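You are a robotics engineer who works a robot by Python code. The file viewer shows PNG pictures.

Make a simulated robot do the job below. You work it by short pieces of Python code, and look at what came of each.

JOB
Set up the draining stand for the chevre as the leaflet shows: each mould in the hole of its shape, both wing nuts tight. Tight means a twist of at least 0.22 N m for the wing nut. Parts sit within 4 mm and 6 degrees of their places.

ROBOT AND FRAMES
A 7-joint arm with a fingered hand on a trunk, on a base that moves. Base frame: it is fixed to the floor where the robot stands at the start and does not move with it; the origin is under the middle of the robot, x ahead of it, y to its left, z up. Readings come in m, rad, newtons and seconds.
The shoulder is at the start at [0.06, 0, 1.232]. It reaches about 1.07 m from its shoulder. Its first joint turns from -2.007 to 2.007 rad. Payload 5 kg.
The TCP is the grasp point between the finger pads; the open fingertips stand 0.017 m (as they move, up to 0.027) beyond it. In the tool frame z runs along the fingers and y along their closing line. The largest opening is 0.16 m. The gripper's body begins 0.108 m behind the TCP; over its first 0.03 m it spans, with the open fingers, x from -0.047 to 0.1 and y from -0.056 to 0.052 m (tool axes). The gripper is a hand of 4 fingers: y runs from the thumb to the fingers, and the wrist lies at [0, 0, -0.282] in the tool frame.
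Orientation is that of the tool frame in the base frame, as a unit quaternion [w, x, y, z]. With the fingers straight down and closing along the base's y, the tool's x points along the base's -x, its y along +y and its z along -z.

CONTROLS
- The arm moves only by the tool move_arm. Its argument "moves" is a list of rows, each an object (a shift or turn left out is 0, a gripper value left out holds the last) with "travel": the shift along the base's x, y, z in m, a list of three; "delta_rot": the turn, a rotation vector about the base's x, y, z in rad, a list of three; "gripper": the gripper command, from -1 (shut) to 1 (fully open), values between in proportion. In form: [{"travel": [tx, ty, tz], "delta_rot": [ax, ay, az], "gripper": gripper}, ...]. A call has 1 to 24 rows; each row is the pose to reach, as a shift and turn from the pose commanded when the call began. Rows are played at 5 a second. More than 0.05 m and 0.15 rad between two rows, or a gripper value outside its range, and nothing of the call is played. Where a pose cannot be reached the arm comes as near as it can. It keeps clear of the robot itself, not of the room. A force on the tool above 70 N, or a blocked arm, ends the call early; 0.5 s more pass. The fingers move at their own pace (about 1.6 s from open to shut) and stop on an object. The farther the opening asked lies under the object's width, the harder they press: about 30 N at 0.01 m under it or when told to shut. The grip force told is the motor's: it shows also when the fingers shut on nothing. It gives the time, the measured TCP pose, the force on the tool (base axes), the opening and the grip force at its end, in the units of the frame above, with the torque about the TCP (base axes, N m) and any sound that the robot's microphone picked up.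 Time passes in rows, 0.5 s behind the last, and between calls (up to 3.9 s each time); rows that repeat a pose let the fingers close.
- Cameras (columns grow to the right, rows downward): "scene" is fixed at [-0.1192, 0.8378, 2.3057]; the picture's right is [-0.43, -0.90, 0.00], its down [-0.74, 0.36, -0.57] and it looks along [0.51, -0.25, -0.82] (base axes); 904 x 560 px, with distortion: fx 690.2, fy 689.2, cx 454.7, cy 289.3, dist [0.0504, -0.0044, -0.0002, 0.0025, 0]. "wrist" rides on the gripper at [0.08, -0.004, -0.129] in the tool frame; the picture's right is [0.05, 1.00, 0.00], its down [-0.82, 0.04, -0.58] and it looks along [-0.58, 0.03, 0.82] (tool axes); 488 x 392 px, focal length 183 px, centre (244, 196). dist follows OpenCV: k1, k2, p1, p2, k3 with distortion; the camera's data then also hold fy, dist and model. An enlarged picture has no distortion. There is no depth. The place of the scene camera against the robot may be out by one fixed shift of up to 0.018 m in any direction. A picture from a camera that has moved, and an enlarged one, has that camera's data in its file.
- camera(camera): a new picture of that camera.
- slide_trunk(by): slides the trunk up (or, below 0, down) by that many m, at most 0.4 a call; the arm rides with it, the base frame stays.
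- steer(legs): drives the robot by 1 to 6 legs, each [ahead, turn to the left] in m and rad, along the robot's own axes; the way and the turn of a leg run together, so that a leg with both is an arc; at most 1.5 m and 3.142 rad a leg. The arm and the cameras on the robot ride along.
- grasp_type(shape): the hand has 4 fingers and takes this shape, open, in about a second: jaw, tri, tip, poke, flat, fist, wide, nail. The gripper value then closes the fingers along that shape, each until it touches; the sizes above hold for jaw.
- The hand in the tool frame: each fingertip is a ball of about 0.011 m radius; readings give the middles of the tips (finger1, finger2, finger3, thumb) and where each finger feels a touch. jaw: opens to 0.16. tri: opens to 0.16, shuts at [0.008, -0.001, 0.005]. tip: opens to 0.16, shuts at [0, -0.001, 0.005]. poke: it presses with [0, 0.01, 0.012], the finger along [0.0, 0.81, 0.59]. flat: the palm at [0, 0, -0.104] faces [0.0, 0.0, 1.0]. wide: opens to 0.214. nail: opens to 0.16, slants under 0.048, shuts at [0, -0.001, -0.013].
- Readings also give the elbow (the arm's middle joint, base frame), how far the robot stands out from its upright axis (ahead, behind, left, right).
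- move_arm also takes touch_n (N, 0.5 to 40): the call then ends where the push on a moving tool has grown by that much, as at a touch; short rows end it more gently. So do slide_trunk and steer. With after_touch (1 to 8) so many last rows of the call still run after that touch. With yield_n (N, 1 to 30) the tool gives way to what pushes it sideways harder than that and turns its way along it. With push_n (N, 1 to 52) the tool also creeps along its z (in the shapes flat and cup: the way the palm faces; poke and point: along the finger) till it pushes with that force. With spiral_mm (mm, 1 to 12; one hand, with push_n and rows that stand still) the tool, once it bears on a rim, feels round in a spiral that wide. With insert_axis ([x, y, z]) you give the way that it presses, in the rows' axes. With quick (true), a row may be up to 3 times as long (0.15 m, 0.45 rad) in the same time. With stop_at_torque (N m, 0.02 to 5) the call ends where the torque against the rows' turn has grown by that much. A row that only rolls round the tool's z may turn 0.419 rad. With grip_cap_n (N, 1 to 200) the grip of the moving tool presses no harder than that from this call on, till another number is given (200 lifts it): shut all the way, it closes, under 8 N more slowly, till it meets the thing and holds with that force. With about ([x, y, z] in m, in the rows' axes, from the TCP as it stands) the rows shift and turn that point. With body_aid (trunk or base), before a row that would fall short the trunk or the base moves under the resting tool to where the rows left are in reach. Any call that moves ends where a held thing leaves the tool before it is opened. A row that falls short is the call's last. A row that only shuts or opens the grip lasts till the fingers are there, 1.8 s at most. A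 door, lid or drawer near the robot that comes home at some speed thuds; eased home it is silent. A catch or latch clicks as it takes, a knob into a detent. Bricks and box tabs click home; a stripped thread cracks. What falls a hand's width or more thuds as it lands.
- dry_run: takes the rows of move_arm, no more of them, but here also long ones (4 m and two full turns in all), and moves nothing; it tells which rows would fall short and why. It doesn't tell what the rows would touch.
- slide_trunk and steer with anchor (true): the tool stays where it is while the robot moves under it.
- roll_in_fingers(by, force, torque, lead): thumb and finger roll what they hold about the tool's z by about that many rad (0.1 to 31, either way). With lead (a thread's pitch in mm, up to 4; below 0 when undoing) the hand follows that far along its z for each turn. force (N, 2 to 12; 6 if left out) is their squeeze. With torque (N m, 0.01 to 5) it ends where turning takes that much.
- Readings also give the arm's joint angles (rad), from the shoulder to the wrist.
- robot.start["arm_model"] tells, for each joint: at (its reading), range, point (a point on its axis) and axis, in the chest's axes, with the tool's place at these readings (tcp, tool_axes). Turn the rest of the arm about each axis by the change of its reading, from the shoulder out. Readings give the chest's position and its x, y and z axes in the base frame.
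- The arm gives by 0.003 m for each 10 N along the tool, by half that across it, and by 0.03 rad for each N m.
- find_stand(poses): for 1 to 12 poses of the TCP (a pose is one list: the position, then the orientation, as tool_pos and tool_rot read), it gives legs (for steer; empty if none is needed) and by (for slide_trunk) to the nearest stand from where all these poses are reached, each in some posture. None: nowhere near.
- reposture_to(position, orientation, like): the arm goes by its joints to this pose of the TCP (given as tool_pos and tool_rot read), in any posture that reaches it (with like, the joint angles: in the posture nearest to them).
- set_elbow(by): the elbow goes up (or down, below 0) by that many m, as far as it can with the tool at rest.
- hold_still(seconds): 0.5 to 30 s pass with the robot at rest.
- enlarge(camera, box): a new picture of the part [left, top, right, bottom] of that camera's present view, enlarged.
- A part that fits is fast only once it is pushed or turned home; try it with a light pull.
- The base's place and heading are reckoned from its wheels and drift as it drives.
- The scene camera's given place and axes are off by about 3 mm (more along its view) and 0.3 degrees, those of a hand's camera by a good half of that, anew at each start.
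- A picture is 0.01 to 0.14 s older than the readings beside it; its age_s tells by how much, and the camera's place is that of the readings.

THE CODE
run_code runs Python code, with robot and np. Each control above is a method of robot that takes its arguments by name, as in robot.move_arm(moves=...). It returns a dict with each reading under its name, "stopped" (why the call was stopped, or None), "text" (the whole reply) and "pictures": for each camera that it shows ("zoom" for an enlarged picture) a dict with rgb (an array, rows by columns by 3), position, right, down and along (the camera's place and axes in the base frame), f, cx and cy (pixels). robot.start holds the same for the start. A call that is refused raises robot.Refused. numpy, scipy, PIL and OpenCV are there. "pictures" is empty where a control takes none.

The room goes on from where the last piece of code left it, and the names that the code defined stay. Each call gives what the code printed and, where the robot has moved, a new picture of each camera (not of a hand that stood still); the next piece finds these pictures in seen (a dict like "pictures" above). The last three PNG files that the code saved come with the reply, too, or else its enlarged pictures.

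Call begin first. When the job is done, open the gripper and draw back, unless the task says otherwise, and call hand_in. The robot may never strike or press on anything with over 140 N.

Request:
begin()

```text
The code runs in /workdir/runs/start0.
t: 0.0
tool_pos: [0.3827, -0.3445, 1.1738]
tool_rot: [0.0, 0.0, 1.0, 0.001]
force: [-0.5, -0.4, -0.7]
moment: [0.01, -0.03, 0.01]
finger_gap: 0.1601
grasp_force: 0.0
shape: jaw
fingertips: [[0.0297, 0.0899, 0.0067], [0.0004, 0.09, 0.0077], [-0.0298, 0.0896, 0.0066], [0.0003, -0.0929, 0.0041]]
joint angles: [1.41, 0.215, 0.667, 1.887, -0.508, 1.281, -2.613]
elbow: [0.1052, -0.1084, 1.6022]
trunk travel left (down, up): [-0.841, 0.149]
robot x, y, heading: [-0.0005, -0.0039, 0.007]
stands out: [0.448, 0.302, 0.345, 0.452]
chest position: [0.0001, -0.0004, 1.2318]
chest axes: [[1.0, 0.0, 0.0], [0.0, 1.0, 0.0], [0.0, 0.0, 1.0]]
at 0 s; pictures: scene, wrist
```

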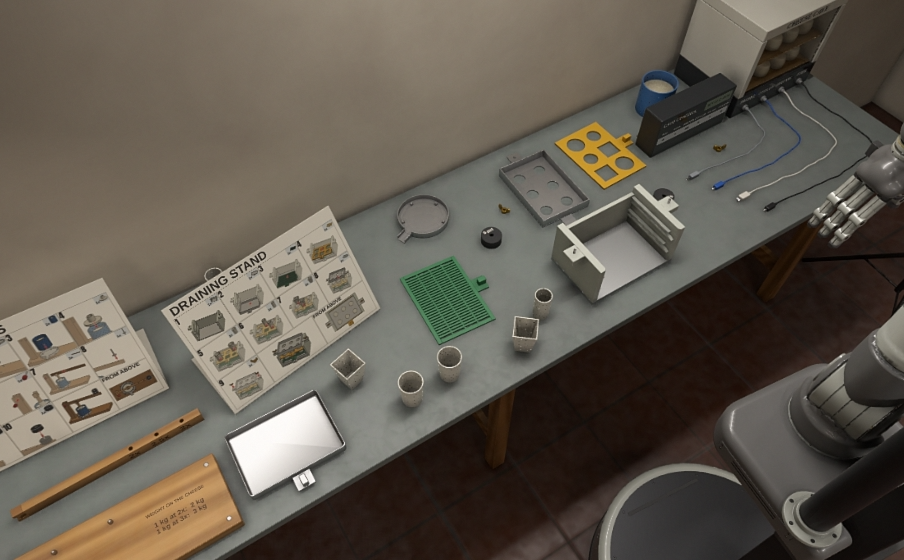

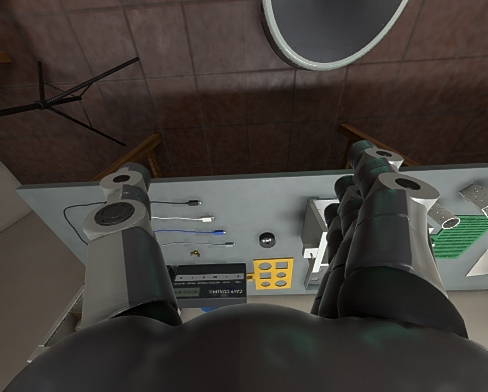

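```python
r=robot.enlarge(camera="scene", box=[155,195,395,420])
print(r['text'])
print(robot.start.keys())
print(robot.start['arm_model'])
print({k:(v if k!='rgb' else v.shape) for k,v in r['pictures']['zoom'].items()})
```

```text
2.51 times; it has an f, cx and cy of its own
dict_keys(['stopped', 'text', 't', 'tool_pos', 'tool_rot', 'force', 'moment', 'finger_gap', 'grasp_force', 'shape', 'fingertips', 'joint angles', 'elbow', 'trunk travel left (down, up)', 'robot x, y, heading', 'stands out', 'chest position', 'chest axes', 'pictures', 'arm_model'])
{'at': [1.40988, 0.21537, 0.66637, 1.8874, -0.50737, 1.2816, -2.61241], 'range': [[-1.95477, 1.95477], [-0.31416, 2.70526], [-2.56563, 2.56563], [0.03491, 2.56563], [-2.86234, 2.86234], [-2.86234, 2.86234], [-3.00197, 3.00197]], 'point': [[0.06, 0.0001, -0.0999], [0.06, 0.0001, 0.0001], [0.0639, -0.0244, 0.1134], [0.1022, -0.1076, 0.3714], [0.1988, -0.1942, 0.3476], [0.3822, -0.344, 0.2236], [0.3822, -0.344, 0.1536]], 'axis': [[0.0, 0.0, -1.0], [0.9871, 0.1602, 0.0], [0.0342, -0.211, 0.9769], [0.6792, 0.722, 0.1321], [0.6861, -0.5605, -0.4639], [0.7475, 0.4368, -0.5005], [-0.0002, -0.0004, -1.0]], 'slides': [False, False, False, False, False, False, False], 'tcp': [0.3822, -0.3441, -0.0581], 'tool_axes': [[-1.0, 0.0002, 0.0002], [0.0002, 1.0, -0.0004], [-0.0002, -0.0004, -1.0]]}
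{'position': array([-0.1192,  0.8378,  2.3057]), 'right': array([-0.4335, -0.9012,  0.    ]), 'down': array([-0.7421,  0.357 , -0.5674]), 'along': array([ 0.5113, -0.246 , -0.8235]), 'f': 1730.8, 'cx': 900.3, 'cy': 236.4, 'age_s': 0.106, 'rgb': (564, 904, 3)}
at 0 s; pictures: 002_zoom.png
```

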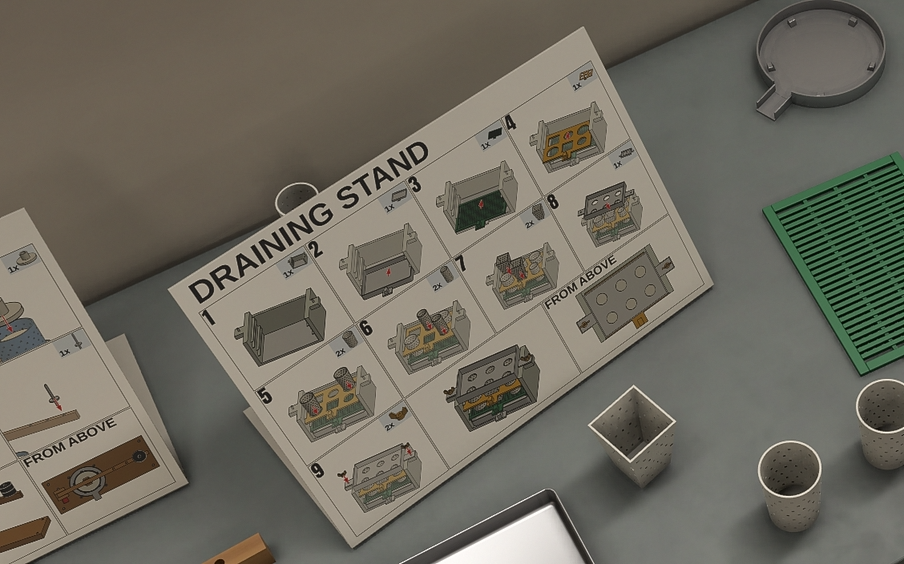

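```python
from PIL import Image
def zoom(box,name=None,cam="scene"):
    r=robot.enlarge(camera=cam, box=[int(b) for b in box])
    p=r['pictures']['zoom']
    if name: Image.fromarray(p['rgb']).save(name)
    return p
z1=zoom([165,250,295,345],'a.png')
z2=zoom([255,205,385,300],'b.png')
z3=zoom([200,315,330,410],'c.png')
```

```text
at 0 s; pictures: a.png, b.png, c.png
```

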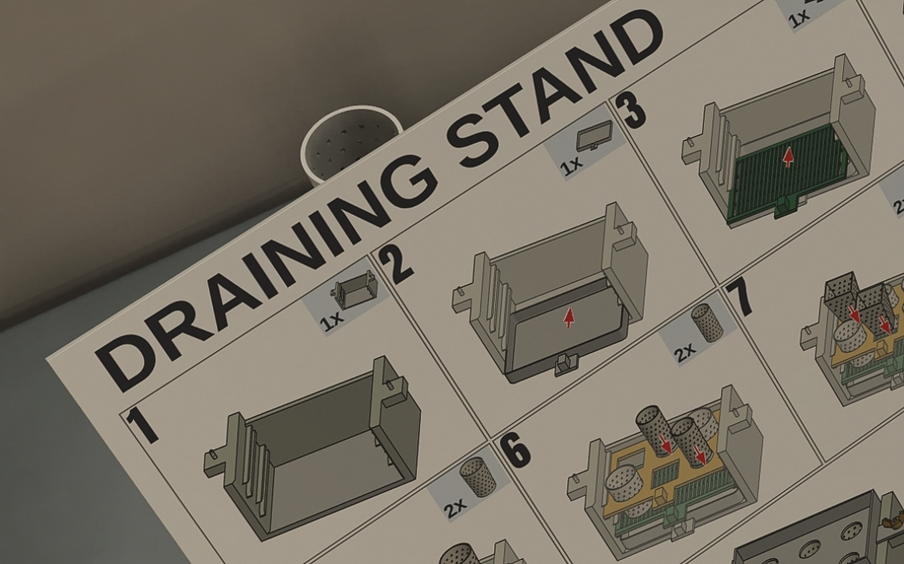

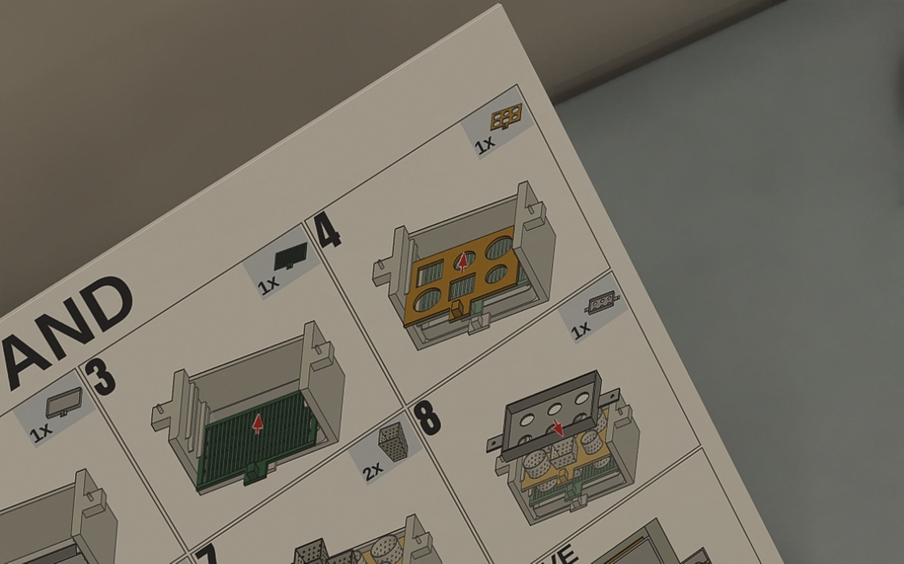

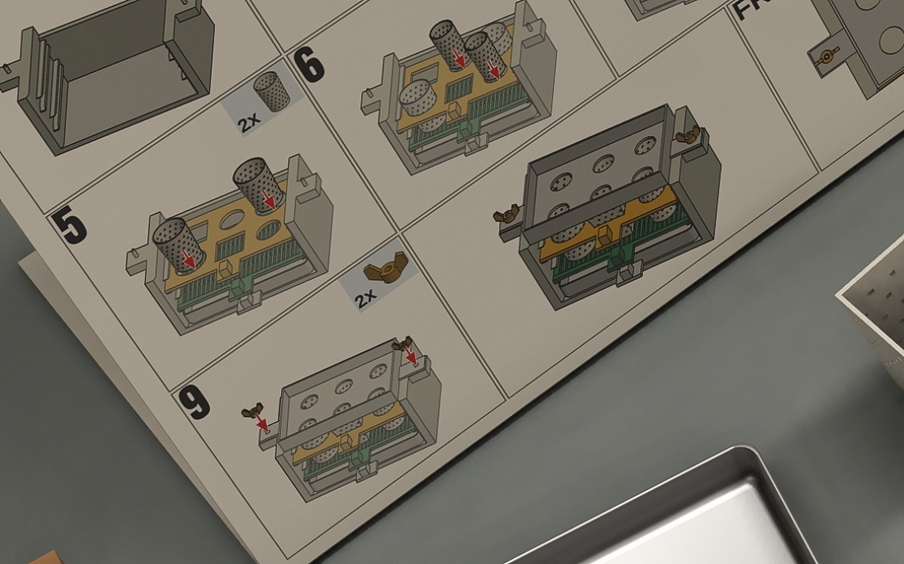

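```python
z1=zoom([270,260,385,345],'a.png')
z2=zoom([535,175,700,310],'b.png')
z3=zoom([480,110,660,235],'c.png')
```

```text
at 0 s; pictures: a.png, b.png, c.png
```

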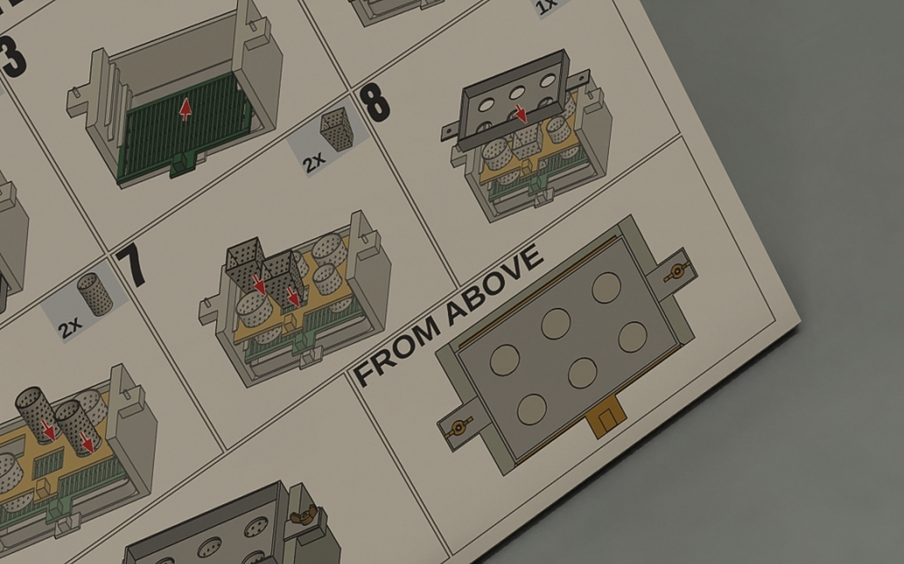

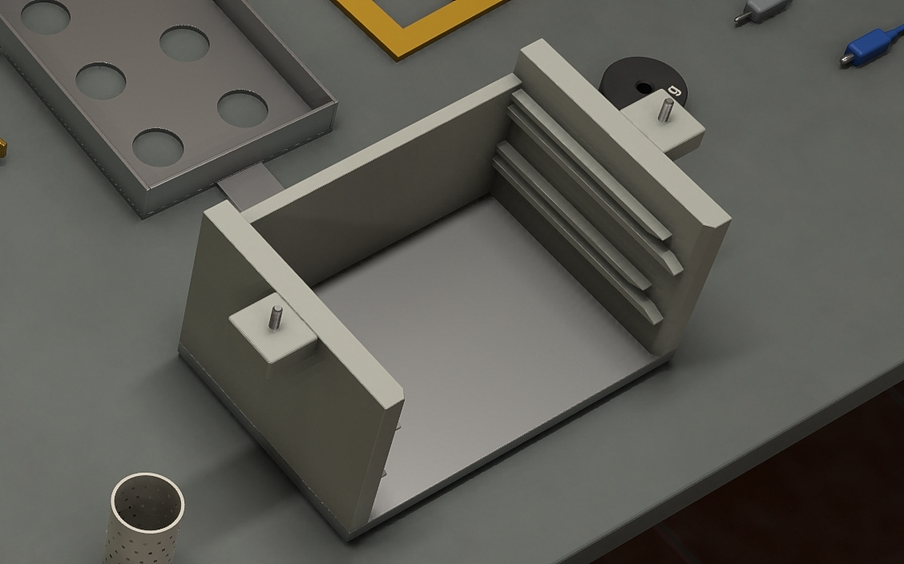

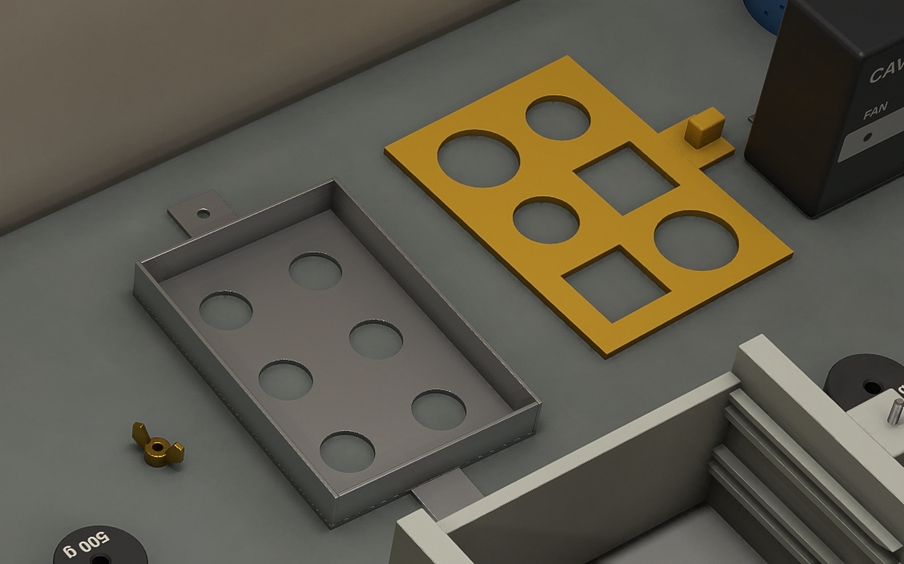

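```python
z4=zoom([320,270,570,420],'a.png')
z5=zoom([210,380,370,505],'b.png')
z6=zoom([385,240,525,350],'c.png')
```

```text
at 0 s; pictures: a.png, b.png, c.png
```

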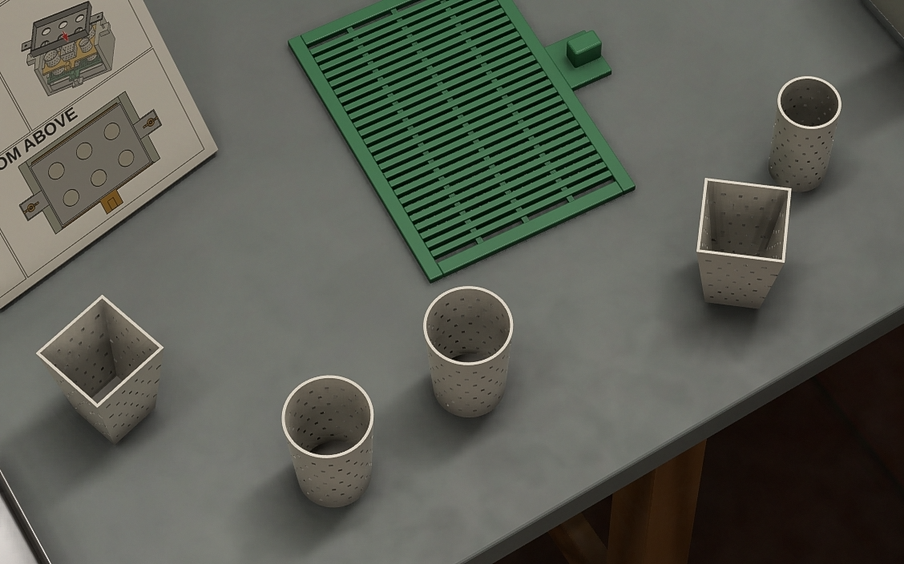

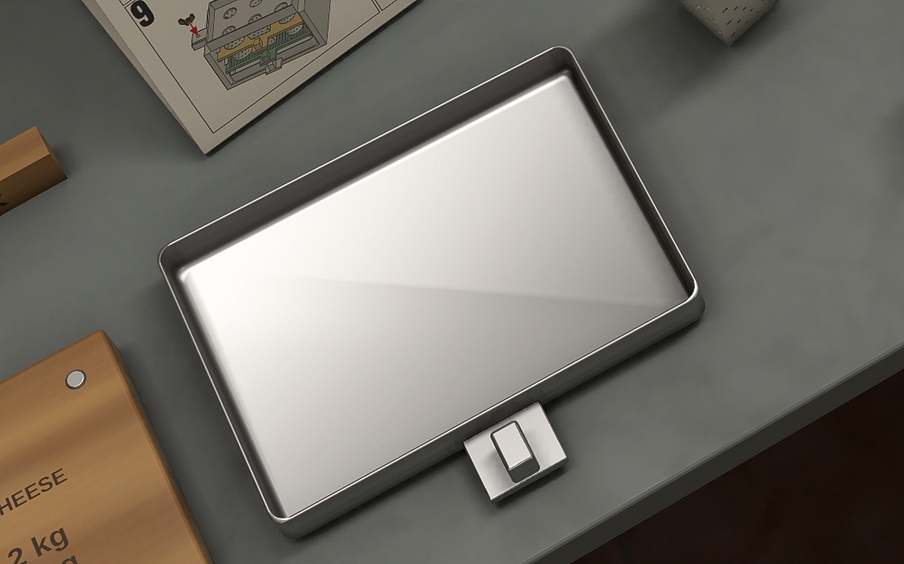

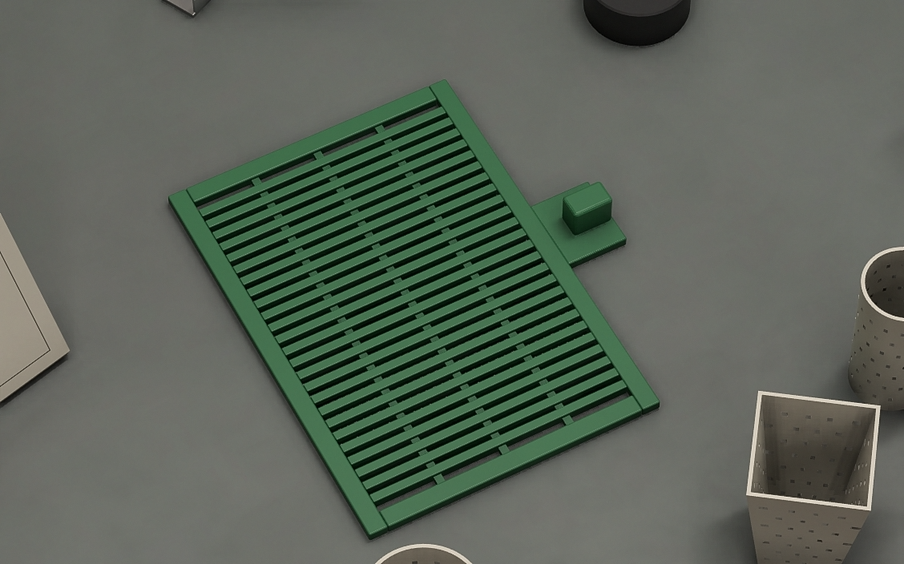

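```python
import cv2
from scipy.spatial.transform import Rotation as Rot
np.set_printoptions(precision=4,suppress=True,linewidth=150)
def ray(p,u,v):
    if 'dist' in p and p['dist'] is not None:
        K=np.array([[p['f'],0,p['cx']],[0,p.get('fy',p['f']),p['cy']],[0,0,1]])
        xy=cv2.undistortPoints(np.array([[[u,v]]],float),K,np.array(p['dist'],float))[0,0]
    else:
        xy=((u-p['cx'])/p['f'],(v-p['cy'])/p['f'])
    d=p['along']+xy[0]*p['right']+xy[1]*p['down']
    return np.array(p['position']),d/np.linalg.norm(d)
def atz(p,u,v,z):
    o,d=ray(p,u,v); return o+d*(z-o[2])/d[2]
def proj(p,X):
    X=np.atleast_2d(X)-p['position']
    c=np.stack([X@p['right'],X@p['down'],X@p['along']],1)
    if 'dist' in p and p['dist'] is not None:
        K=np.array([[p['f'],0,p['cx']],[0,p.get('fy',p['f']),p['cy']],[0,0,1]])
        return cv2.projectPoints(c,np.zeros(3),np.zeros(3),K,np.array(p['dist'],float))[0][:,0]
    return np.stack([p['cx']+p['f']*c[:,0]/c[:,2],p['cy']+p['f']*c[:,1]/c[:,2]],1)
def tri(obs):
    A=np.zeros((3,3));b=np.zeros(3)
    rs=[ray(*o) for o in obs]
    for o,d in rs:
        M=np.eye(3)-np.outer(d,d);A+=M;b+=M@o
    X=np.linalg.solve(A,b)
    return X,[float(np.linalg.norm(np.cross(X-o,d))) for o,d in rs]
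S0=robot.start['pictures']['scene'];W0=robot.start['pictures']['wrist']
print({k:v for k,v in S0.items() if k!='rgb'});print({k:v for k,v in W0.items() if k!='rgb'})
zs_stand=z2; zs_top=z3; zs_moulds=z4; zs_tray=z5; zs_mat=z6
zn=zoom([660,100,790,200],'a.png')
zb=zoom([560,330,904,560],'b.png')
zw=zoom([160,170,360,320],'c.png',cam='wrist')
```

```text
{'position': array([-0.1192,  0.8378,  2.3057]), 'right': array([-0.4335, -0.9012,  0.    ]), 'down': array([-0.7421,  0.357 , -0.5674]), 'along': array([ 0.5113, -0.246 , -0.8235]), 'f': 690.2, 'cx': 454.7, 'cy': 289.3, 'fy': 689.2, 'dist': array([ 0.0504, -0.0044, -0.0002,  0.0025,  0.    ]), 'model': 'radial', 'age_s': 0.106}
{'position': array([ 0.3009, -0.3487,  1.3012]), 'right': array([-0.0526,  0.9986, -0.0012]), 'down': array([0.8149, 0.0436, 0.578 ]), 'along': array([ 0.5772,  0.0293, -0.816 ]), 'f': 183.4, 'cx': 244.0, 'cy': 196.0, 'age_s': 0.04}
at 0 s; pictures: a.png, b.png, c.png
```

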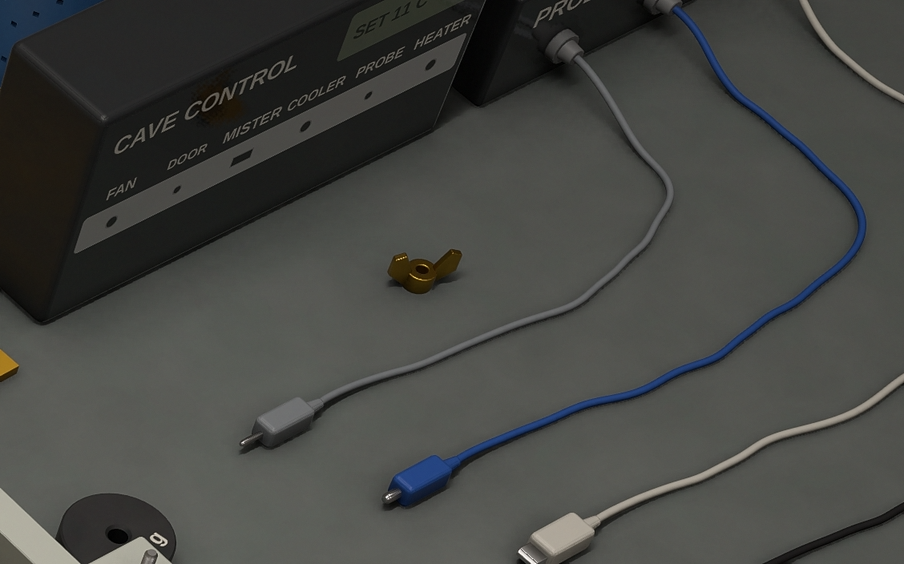

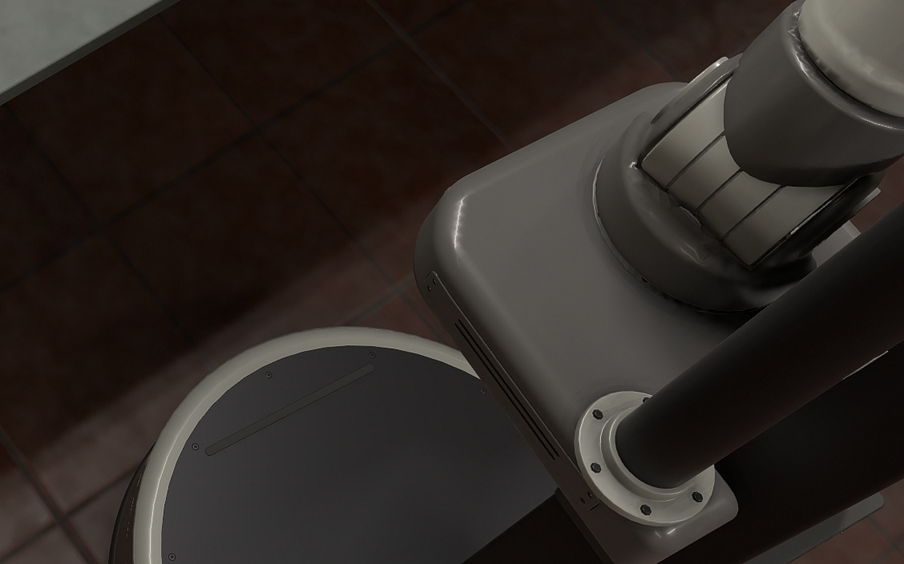

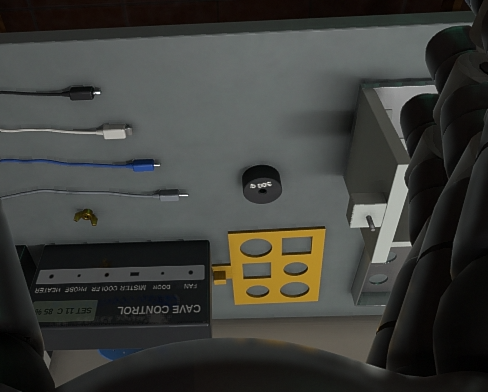

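```python
for a,b in [((228,231),(793,254)),((325,229),(607,355)),((318,302),(384,150)),((234,304),(567,56))]:
    print(tri([(zw,*a),(zs_top,*b)]))
print(tri([(zw,86,217),(zn,421,272)]))
print('stud',tri([(zw,374,229),(zs_stand,669,101)]))
print('grey plug',tri([(zw,187,195),(zn,241,446)]))
```

```text
(array([ 0.9307, -0.28  ,  0.852 ]), [0.0036941690386117646, 0.003694169038611651])
(array([ 0.9081, -0.1242,  0.8556]), [0.0012651227320786631, 0.001265122732078376])
(array([ 1.1278, -0.0914,  0.8562]), [0.00015120182172702326, 0.00015120182172689313])
(array([ 1.1533, -0.2495,  0.8529]), [0.0019013406710445897, 0.001901340671044897])
(array([ 0.8943, -0.5053,  0.8593]), [0.0019387511834361266, 0.001938751183436261])
stud (array([ 0.6989, -0.1492,  1.0084]), [0.0020244386662027114, 0.0020244386662027635])
grey plug (array([ 0.8355, -0.3487,  0.8572]), [0.001224310625931617, 0.0012243106259318438])
at 0 s; pictures: none, as the robot has not moved
```

```python
def ortho(p,z,xr,yr,res=0.002,grid=0.1,name=None):
    xs=np.arange(xr[1],xr[0],-res); ys=np.arange(yr[1],yr[0],-res)
    X,Y=np.meshgrid(xs,ys,indexing='ij')
    P=np.stack([X.ravel(),Y.ravel(),np.full(X.size,z)],1)
    D=P-p['position']
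    c=np.stack([D@p['right'],D@p['down'],D@p['along']],1)
    x=c[:,0]/c[:,2];y=c[:,1]/c[:,2]
    if 'dist' in p and p['dist'] is not None:
        k1,k2,p1,p2,k3=p['dist'];r2=x*x+y*y;g=1+k1*r2+k2*r2*r2+k3*r2**3
        x,y=x*g+2*p1*x*y+p2*(r2+2*x*x), y*g+p1*(r2+2*y*y)+2*p2*x*y
    u=(p['cx']+p['f']*x).reshape(X.shape).astype(np.float32);v=(p['cy']+p.get('fy',p['f'])*y).reshape(X.shape).astype(np.float32)
    u[c[:,2].reshape(X.shape)<0]=-10
    im=cv2.remap(p['rgb'],u,v,cv2.INTER_CUBIC).copy()
    if grid:
        ov=im.copy()
        for gx in np.arange(np.ceil(xr[0]/grid)*grid,xr[1],grid):
            r=int(round((xr[1]-gx)/res));cv2.line(ov,(0,r),(im.shape[1],r),(0,255,255),1)
        for gy in np.arange(np.ceil(yr[0]/grid)*grid,yr[1],grid):
            r=int(round((yr[1]-gy)/res));cv2.line(ov,(r,0),(r,im.shape[0]),(0,255,255),1)
        im=cv2.addWeighted(ov,0.3,im,0.7,0)
        for gx in np.arange(np.ceil(xr[0]/grid)*grid,xr[1],grid):
            r=int(round((xr[1]-gx)/res));cv2.putText(im,'%.2f'%gx,(2,r-2),0,0.4,(255,255,0),1)
        for gy in np.arange(np.ceil(yr[0]/grid)*grid,yr[1],grid):
            r=int(round((yr[1]-gy)/res));cv2.putText(im,'%.2f'%gy,(r+2,12),0,0.4,(255,255,0),1)
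    if name: Image.fromarray(im).save(name)
    return im
ortho(S0,0.85,(0.4,1.4),(-0.9,1.4),res=0.0016,name='a.png');
```

```text
at 0 s; pictures: a.png
```

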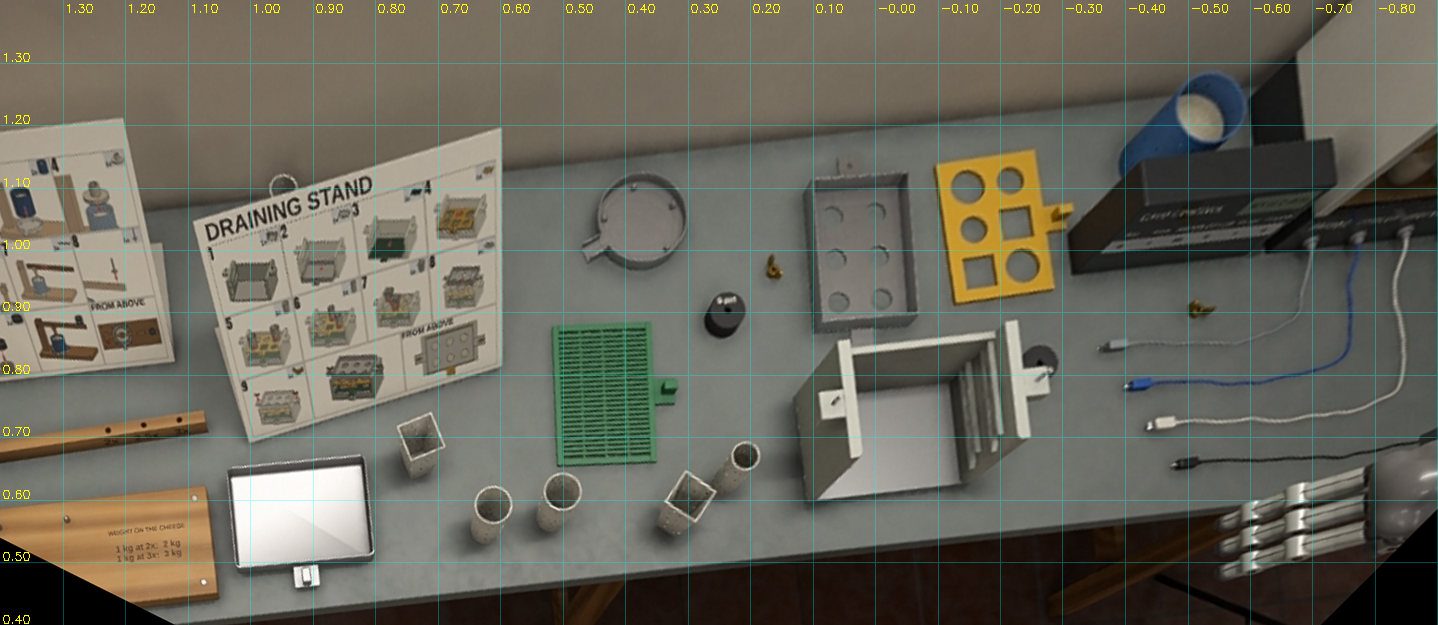

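```python
last=robot.start
def q2R(q): return Rot.from_quat([q[1],q[2],q[3],q[0]])
def R2q(R):
    x,y,z,w=R.as_quat(); return [float(w),float(x),float(y),float(z)]
def pos(): return np.array(last['tool_pos'],float)
def rot(): return q2R(last['tool_rot'])
RD=Rot.from_matrix(np.array([[-1,0,0],[0,1,0],[0,0,-1]],float))
def Rdown(yaw_deg,pitch_deg=0,roll_deg=0):
    # pitch>0: fingers lean forward (away from the camera side)
    return Rot.from_euler('z',yaw_deg,degrees=True)*Rot.from_euler('y',-pitch_deg,degrees=True)*Rot.from_euler('x',roll_deg,degrees=True)*RD
def upd(r):
    global last
    if 'tool_pos' in r: last=r
    return r
def st(r=None):
    r=r or last
    e=(q2R(r['tool_rot'])*RD.inv()).as_euler('ZYX',degrees=True)
    print('t',r['t'],'pos',np.array(r['tool_pos']),'ypr',np.round(e,1),'F',r['force'],'M',r['moment'],'gap',r['finger_gap'],'gf',r['grasp_force'],'stop:',r['stopped'])
def mkrows(p,R=None,step=0.04,astep=0.12,g=None,hold=0,p0=None,R0=None):
    p0=pos() if p0 is None else p0; R0=rot() if R0 is None else R0
    d=np.array(p,float)-p0
    rv=np.zeros(3) if R is None else (R*R0.inv()).as_rotvec()
    n=max(1,int(np.ceil(np.linalg.norm(d)/step-1e-9)),int(np.ceil(np.linalg.norm(rv)/astep-1e-9)))
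    rows=[]
    for i in list(range(1,n+1))+[n]*hold:
        row={'travel':[float(a) for a in d*i/n],'delta_rot':[float(a) for a in rv*i/n]}
        if g is not None: row['gripper']=float(g)
        rows.append(row)
    return rows
def goto(p,R=None,step=0.04,astep=0.12,g=None,quiet=False,**kw):
    for k in range(20):
        rows=mkrows(p,R,step,astep,g)
        r=upd(robot.move_arm(moves=rows[:24],**kw))
        if r['stopped'] or len(rows)<=24: break
    if not quiet or r['stopped']: st()
    return r
def rel(d,rv=(0,0,0),step=0.04,astep=0.12,g=None,hold=0,quiet=False,**kw):
    d=np.array(d,float);rv=np.array(rv,float)
    n=max(1,int(np.ceil(np.linalg.norm(d)/step-1e-9)),int(np.ceil(np.linalg.norm(rv)/astep-1e-9)))
    rows=[]
    for i in list(range(1,n+1))+[n]*hold:
        row={'travel':[float(a) for a in d*i/n],'delta_rot':[float(a) for a in rv*i/n]}
        if g is not None: row['gripper']=float(g)
        rows.append(row)
    r=upd(robot.move_arm(moves=rows,**kw))
    if not quiet or r['stopped']: st()
    return r
def dry(p,R=None):
    r=robot.dry_run(moves=mkrows(p,R,step=0.2,astep=0.5)); print(r['text']); return r
def gval(w): return float(np.clip(2*w/0.16-1,-1,1))
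def grip(w,n=1,**kw):
    r=upd(robot.move_arm(moves=[{'gripper':gval(w)}]*n,**kw)); st(); return r
dry([0.5,-0.05,1.15],Rdown(6))
r=goto([0.5,-0.05,1.15],Rdown(6))
print(r['text'])
```

```text
every row is in reach
fingertips at the last pose, as now bent (base frame): [[0.46, 0.037, 1.142], [0.49, 0.04, 1.142], [0.52, 0.043, 1.142], [0.509, -0.141, 1.146]]
t 2.2 pos [ 0.4987 -0.0468  1.1473] ypr [ 5.8  0.  -0.3] F [-0.3, -0.3, 0.5] M [0.04, 0.01, -0.02] gap 0.1601 gf 0.0 stop: None
t: 2.2
tool_pos: [0.4987, -0.0468, 1.1473]
tool_rot: [0.0, -0.051, 0.999, -0.003]
force: [-0.3, -0.3, 0.5]
moment: [0.04, 0.01, -0.02]
finger_gap: 0.1601
grasp_force: 0.0
shape: jaw
fingertips: [[0.0302, 0.0902, 0.0059], [0.0003, 0.0902, 0.0061], [-0.0299, 0.0904, 0.0064], [0.0003, -0.0929, 0.0041]]
joint angles: [0.941, 0.201, 0.923, 2.016, -0.52, 1.187, -1.922]
elbow: [0.1454, -0.0612, 1.6062]
joints allow a turn about the tool's z of: [5.061, -1.396]
trunk travel left (down, up): [-0.841, 0.149]
robot x, y, heading: [-0.0005, -0.0039, 0.007]
stands out: [0.553, 0.302, 0.345, 0.345]
chest position: [0.0, -0.0007, 1.2322]
chest axes: [[1.0, 0.0, 0.0], [0.0, 1.0, 0.0003], [0.0, -0.0003, 1.0]]
at 2 s; pictures: scene, wrist
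```

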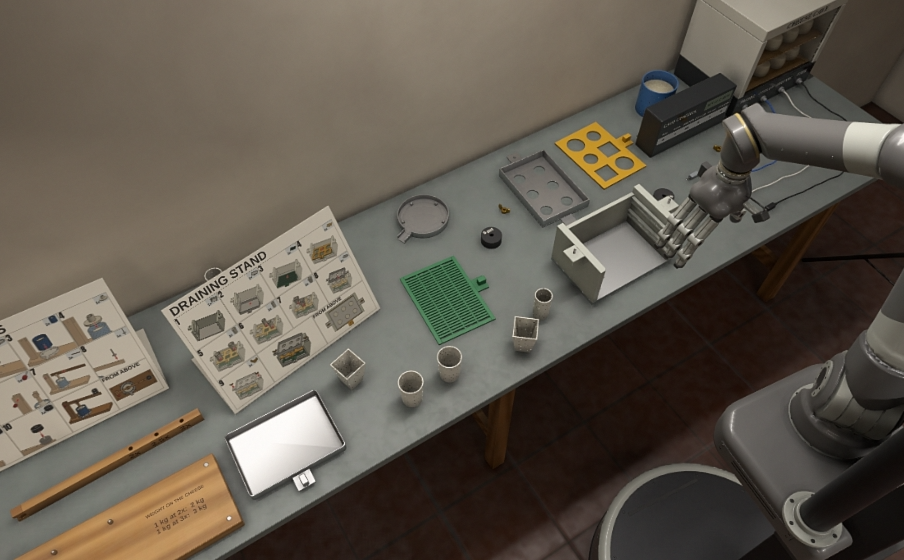

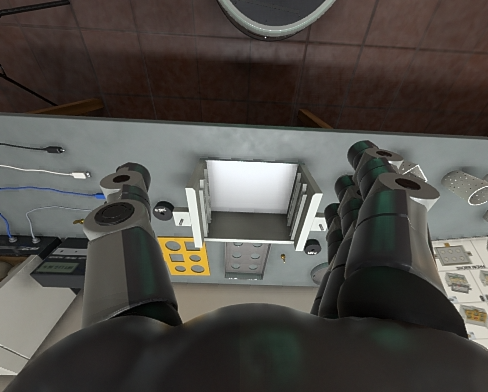

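```python
def flip(p):
    q=dict(p);h,w=p['rgb'].shape[:2]
    q['rgb']=np.ascontiguousarray(p['rgb'][::-1,::-1]);q['right']=-p['right'];q['down']=-p['down']
    q['cx']=w-p['cx'];q['cy']=h-p['cy']
    return q
def save(p,name,scale=1,marks=None,gain=1.0):
    im=p['rgb']
    if gain!=1: im=np.clip(255*(im/255.)**(1/gain),0,255).astype(np.uint8)
    im=cv2.resize(im,None,fx=scale,fy=scale,interpolation=cv2.INTER_CUBIC) if scale!=1 else im.copy()
    if marks is not None:
        for i,(u,v) in enumerate(proj(p,np.array(marks,float))):
            if abs(u)<5000 and abs(v)<5000: cv2.drawMarker(im,(int(round(u*scale-0.5)),int(round(v*scale-0.5))),(255,0,0),cv2.MARKER_CROSS,9,1)
    Image.fromarray(im).save(name)
def upscale(p,s):
    q=dict(p);q['rgb']=cv2.resize(p['rgb'],None,fx=s,fy=s,interpolation=cv2.INTER_CUBIC)
    q['f']=p['f']*s;q['cx']=p['cx']*s;q['cy']=p['cy']*s
    if 'fy' in p:q['fy']=p['fy']*s
    return q
def wz(box,name=None,s=2,fl=True):
    p=robot.enlarge(camera='wrist',box=[int(b) for b in box])['pictures']['zoom']
    if fl:p=flip(p)
    if s!=1:p=upscale(p,s)
    if name: save(p,name)
    return p
r=upd(robot.hold_still(seconds=0.5));st()
wA=wz([165,140,345,284],'a.png')
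zh=zoom([640,110,800,290],'b.png')
print({k:v for k,v in wA.items() if k!='rgb'})
```

```text
t 2.8 pos [ 0.4988 -0.0465  1.1472] ypr [ 5.8  0.  -0.2] F [-0.4, -0.3, -1.1] M [-0.02, 0.0, 0.0] gap 0.1601 gf 0.0 stop: None
{'position': array([ 0.4184, -0.0568,  1.2759]), 'right': array([ 0.1526, -0.9883,  0.0036]), 'down': array([-0.8076, -0.1268, -0.5759]), 'along': array([ 0.5696,  0.085 , -0.8175]), 'f': 994.2, 'cx': 547.6, 'cy': 478.8, 'age_s': 0.026}
at 3 s; pictures: scene, wrist, a.png, b.png
```

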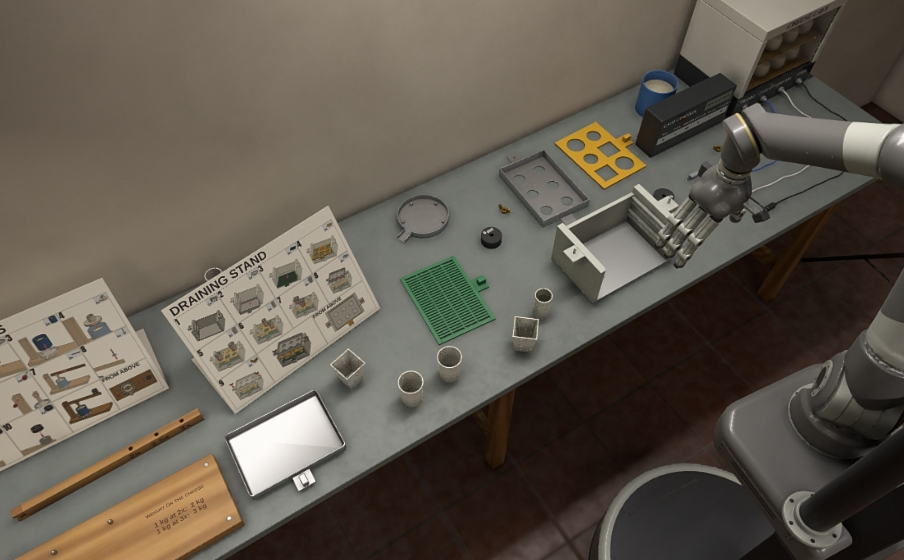

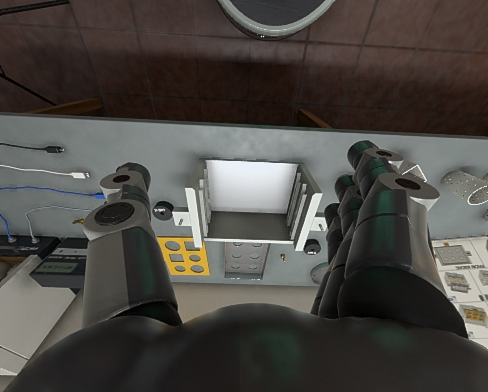

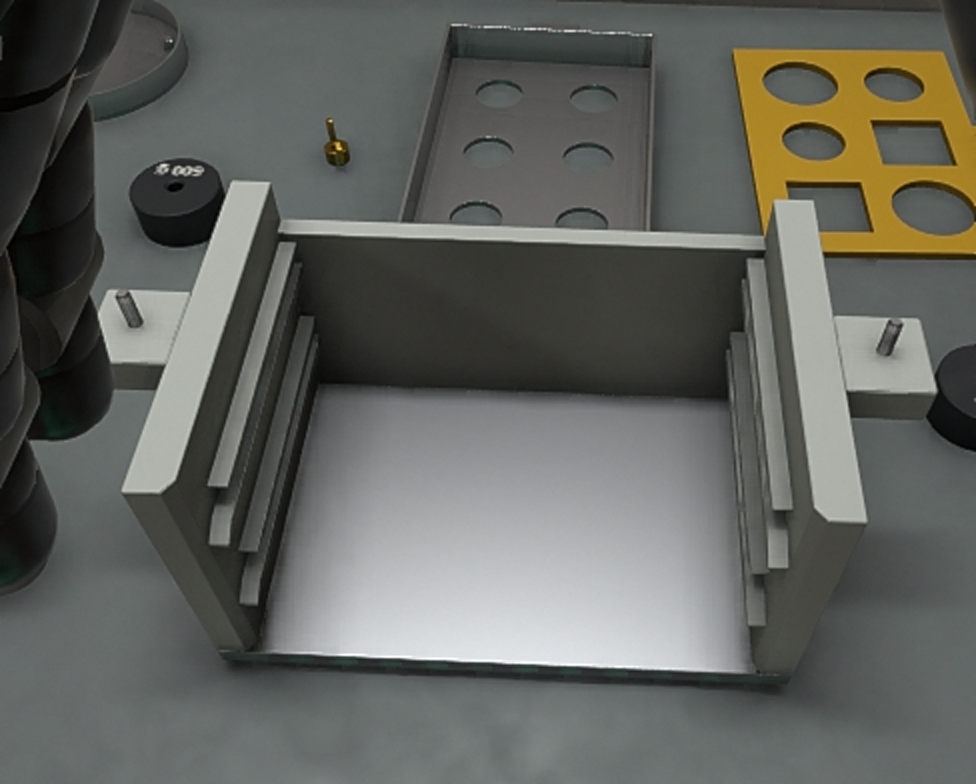

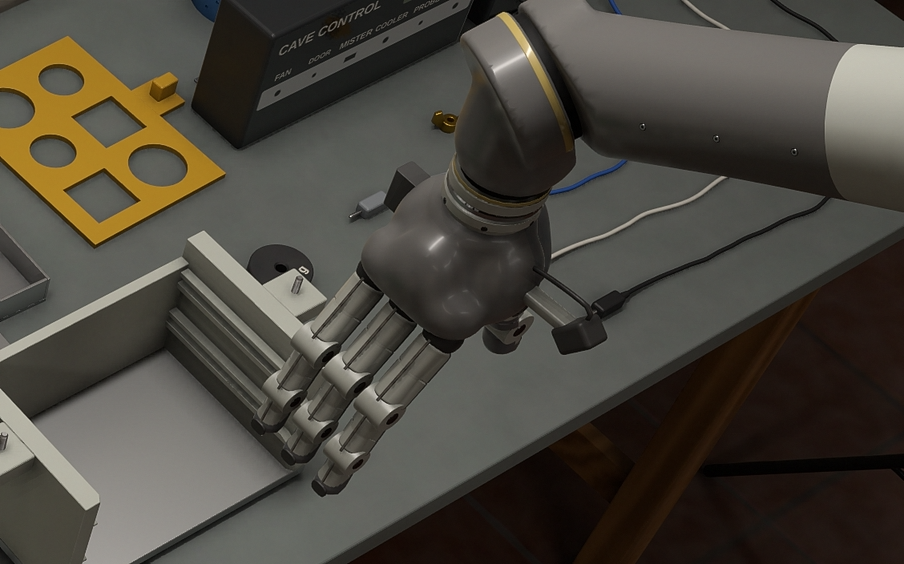

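```python
pairs={'Lbo':((230,181),(204,212)),'Lbi':((272,182),(228,200)),'Lfo':((122,491),(386,410)),'Lc1':((160,493),(403,401)),'Lc2':((177,482),(403,389)),
'Rbi':((774,200),(520,50)),'Rbo':((814,201),(541,38)),'Rfo':((866,522),(731,218)),'Rc1':((828,521),(716,226)),'Rc2':((813,508),(702,224)),'Ls':((123,293),(276,309)),'Rs':((896,321),(669,101))}
for k,(a,b) in pairs.items():
    X,e=tri([(wA,*a),(zs_stand,*b)]);print(k,X,np.round(e[0],4))
def settle(p,R=None,n=2,tol=0.0006,**kw):
    for i in range(n):
        d=np.array(p)-pos(); rv=np.zeros(3) if R is None else (R*rot().inv()).as_rotvec()
        if np.linalg.norm(d)<tol and np.linalg.norm(rv)<0.004: break
        rel(d,rv,quiet=True,**kw)
    st()
dry([0.52,-0.05,0.98],Rdown(5,35))
```

```text
Lbo [0.7565 0.1364 0.9917] 0.0018
Lbi [0.7592 0.1182 0.9909] 0.0015
Lfo [0.5886 0.1171 0.9925] 0.0005
Lc1 [0.5904 0.1045 0.9914] 0.0004
Lc2 [0.5965 0.1003 0.9917] 0.0012
Rbi [ 0.7843 -0.104   0.9904] 0.0027
Rbo [ 0.7876 -0.1218  0.9895] 0.0029
Rfo [ 0.6139 -0.136   0.9979] 0.0023
Rc1 [ 0.6115 -0.1231  0.9997] 0.0026
Rc2 [ 0.618  -0.1188  0.9966] 0.0026
Ls [0.6671 0.1437 1.0075] 0.0011
Rs [ 0.6979 -0.1474  1.0095] 0.0027
every row is in reach
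fingertips at the last pose, as now bent (base frame): [[0.492, 0.035, 0.96], [0.516, 0.037, 0.977], [0.54, 0.039, 0.995], [0.531, -0.145, 0.979]]
at 3 s; pictures: scene, wrist
```

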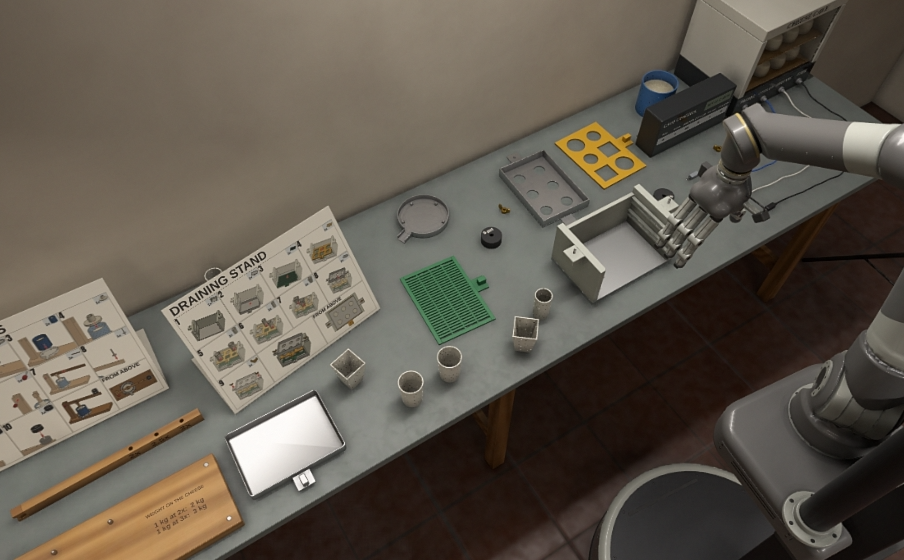

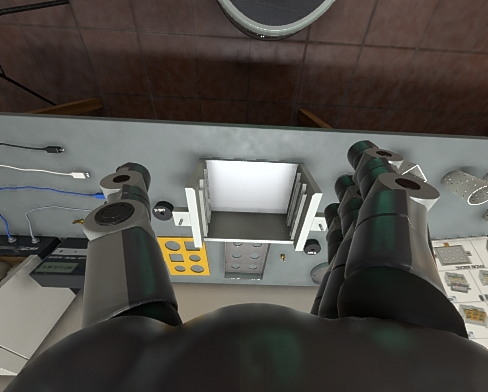

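```python
upd(robot.grasp_type(shape='wide'))
goto([0.51,-0.02,1.02],Rdown(4,35))
def wlook(pts,name=None,pad=12,s=2):
    # enlarged wrist picture round world points
    p=robot.camera(camera='wrist')['pictures']['wrist']
    uv=proj(p,np.array(pts,float));lo=uv.min(0)-pad;hi=uv.max(0)+pad
    c=(lo+hi)/2;w=max(hi[0]-lo[0],(hi[1]-lo[1])*488/392,82);w=min(w,488);h=w*392/488
    c[0]=np.clip(c[0],w/2,488-w/2);c[1]=np.clip(c[1],h/2,392-h/2)
    q=wz([np.ceil(c[0]-w/2),np.ceil(c[1]-h/2),c[0]+w/2,c[1]+h/2],name,s)
    q['tp']=pos().copy();q['tR']=rot()
    return q
def slook(pts,name=None,pad=8):
    uv=proj(S0,np.array(pts,float));lo=uv.min(0)-pad;hi=uv.max(0)+pad
    c=(lo+hi)/2;w=max(hi[0]-lo[0],(hi[1]-lo[1])*904/560,151);h=w*560/904
    c[0]=np.clip(c[0],w/2,904-w/2);c[1]=np.clip(c[1],h/2,560-h/2)
    return zoom([np.ceil(c[0]-w/2),np.ceil(c[1]-h/2),c[0]+w/2,c[1]+h/2],name)
standbox=[[0.59,0.12,0.85],[0.61,-0.14,0.85],[0.59,0.12,0.99],[0.61,-0.14,0.99],[0.76,0.14,0.99],[0.79,-0.12,0.99],[0.667,0.16,1.01],[0.7,-0.16,1.01]]
wB=wlook(standbox,'a.png',pad=6)
```

```text
t 5.7 pos [ 0.51   -0.0235  1.0276] ypr [  4.4 -33.5   0.2] F [0.5, 0.7, -0.7] M [0.01, 0.01, -0.02] gap 0.2129 gf 0.1 stop: None
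at 6 s; pictures: scene, wrist, a.png
```

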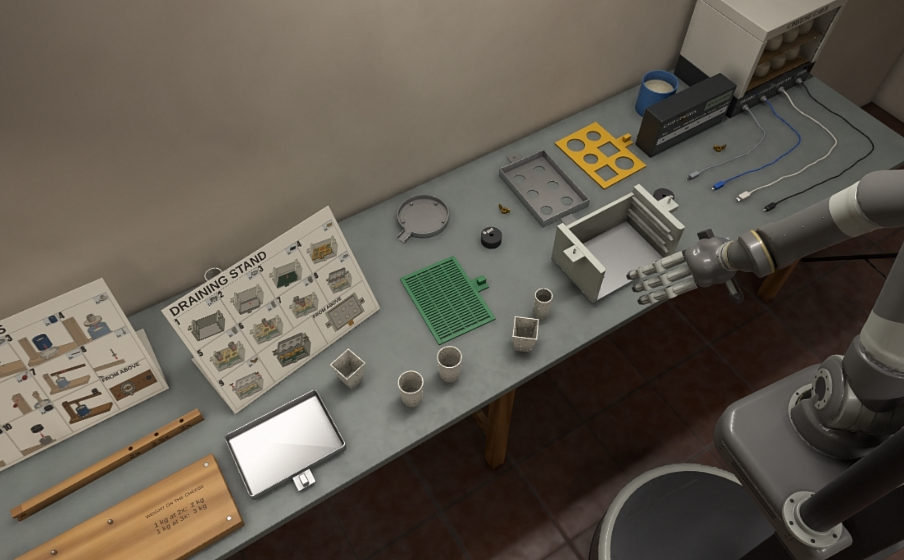

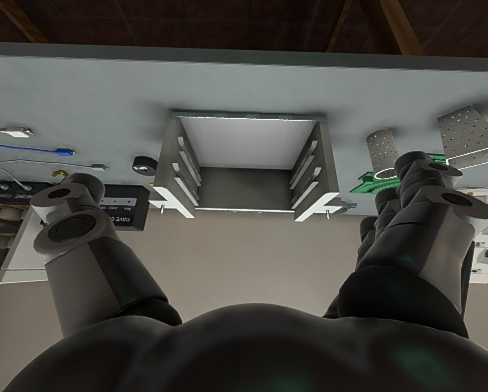

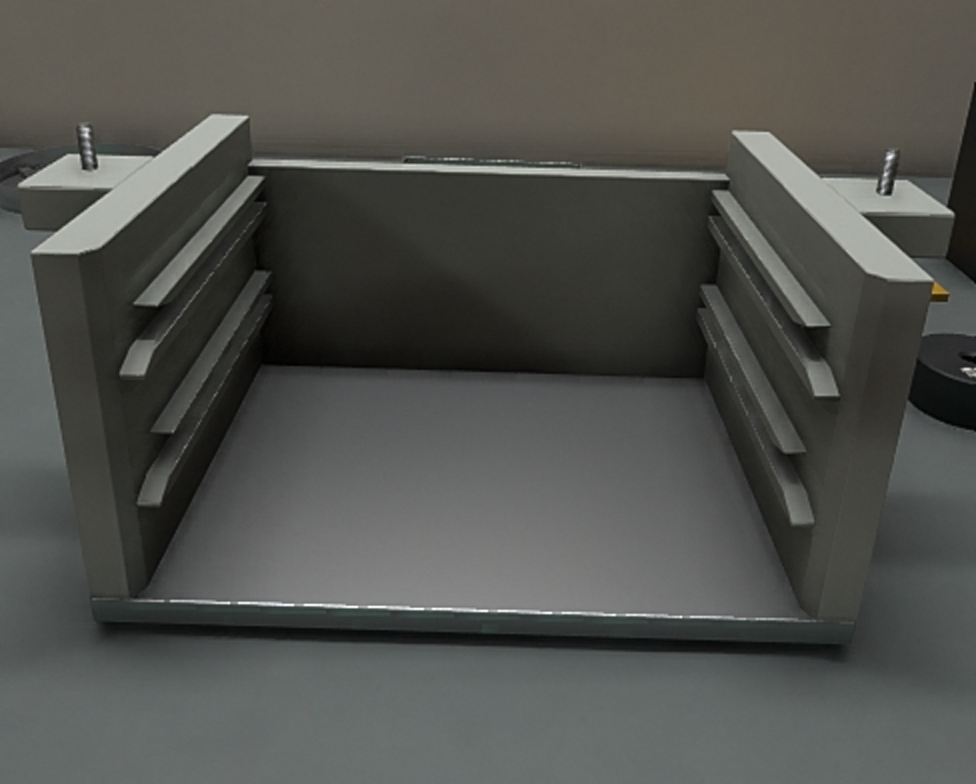

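```python
r=upd(robot.hold_still(seconds=0.5));st()
print(wB['position'],wB['age_s'])
wB=wlook(standbox,None,pad=6);print(wB['position'])
def look_at(p,R):
    goto(p,R,quiet=True); upd(robot.hold_still(seconds=0.5)); st()
look_at([0.54,-0.13,1.06],Rdown(30,20))
wC=wlook(standbox,'a.png',pad=6)
look_at([0.54,0.10,1.06],Rdown(-22,20))
wD=wlook(standbox,'b.png',pad=6)
look_at([0.68,0.0,1.12],Rdown(4,-15))
wE=wlook(standbox,'c.png',pad=6)
```

```text
t 6.2 pos [ 0.5103 -0.0233  1.0274] ypr [  4.3 -33.4   0.2] F [0.2, 0.8, -0.1] M [0.02, -0.03, -0.03] gap 0.2129 gf 0.1 stop: None
[ 0.3718 -0.0386  1.0892] 0.034
[ 0.3721 -0.0385  1.089 ]
t 8.7 pos [ 0.5396 -0.1312  1.0589] ypr [ 30.1 -20.3  -0.3] F [0.2, 0.1, -0.2] M [-0.01, 0.0, -0.01] gap 0.2129 gf 0.1 stop: None
t 11.2 pos [0.5394 0.1017 1.0609] ypr [-22.1 -19.5   0.1] F [0.4, -0.1, -0.4] M [-0.03, 0.02, -0.02] gap 0.2129 gf 0.1 stop: None
t 13.5 pos [ 0.6811 -0.0007  1.1204] ypr [ 4.1 14.6  0.1] F [0.4, 0.7, 0.3] M [0.01, 0.0, -0.01] gap 0.2129 gf 0.0 stop: None
at 13 s; pictures: scene, wrist, a.png, b.png, c.png
```

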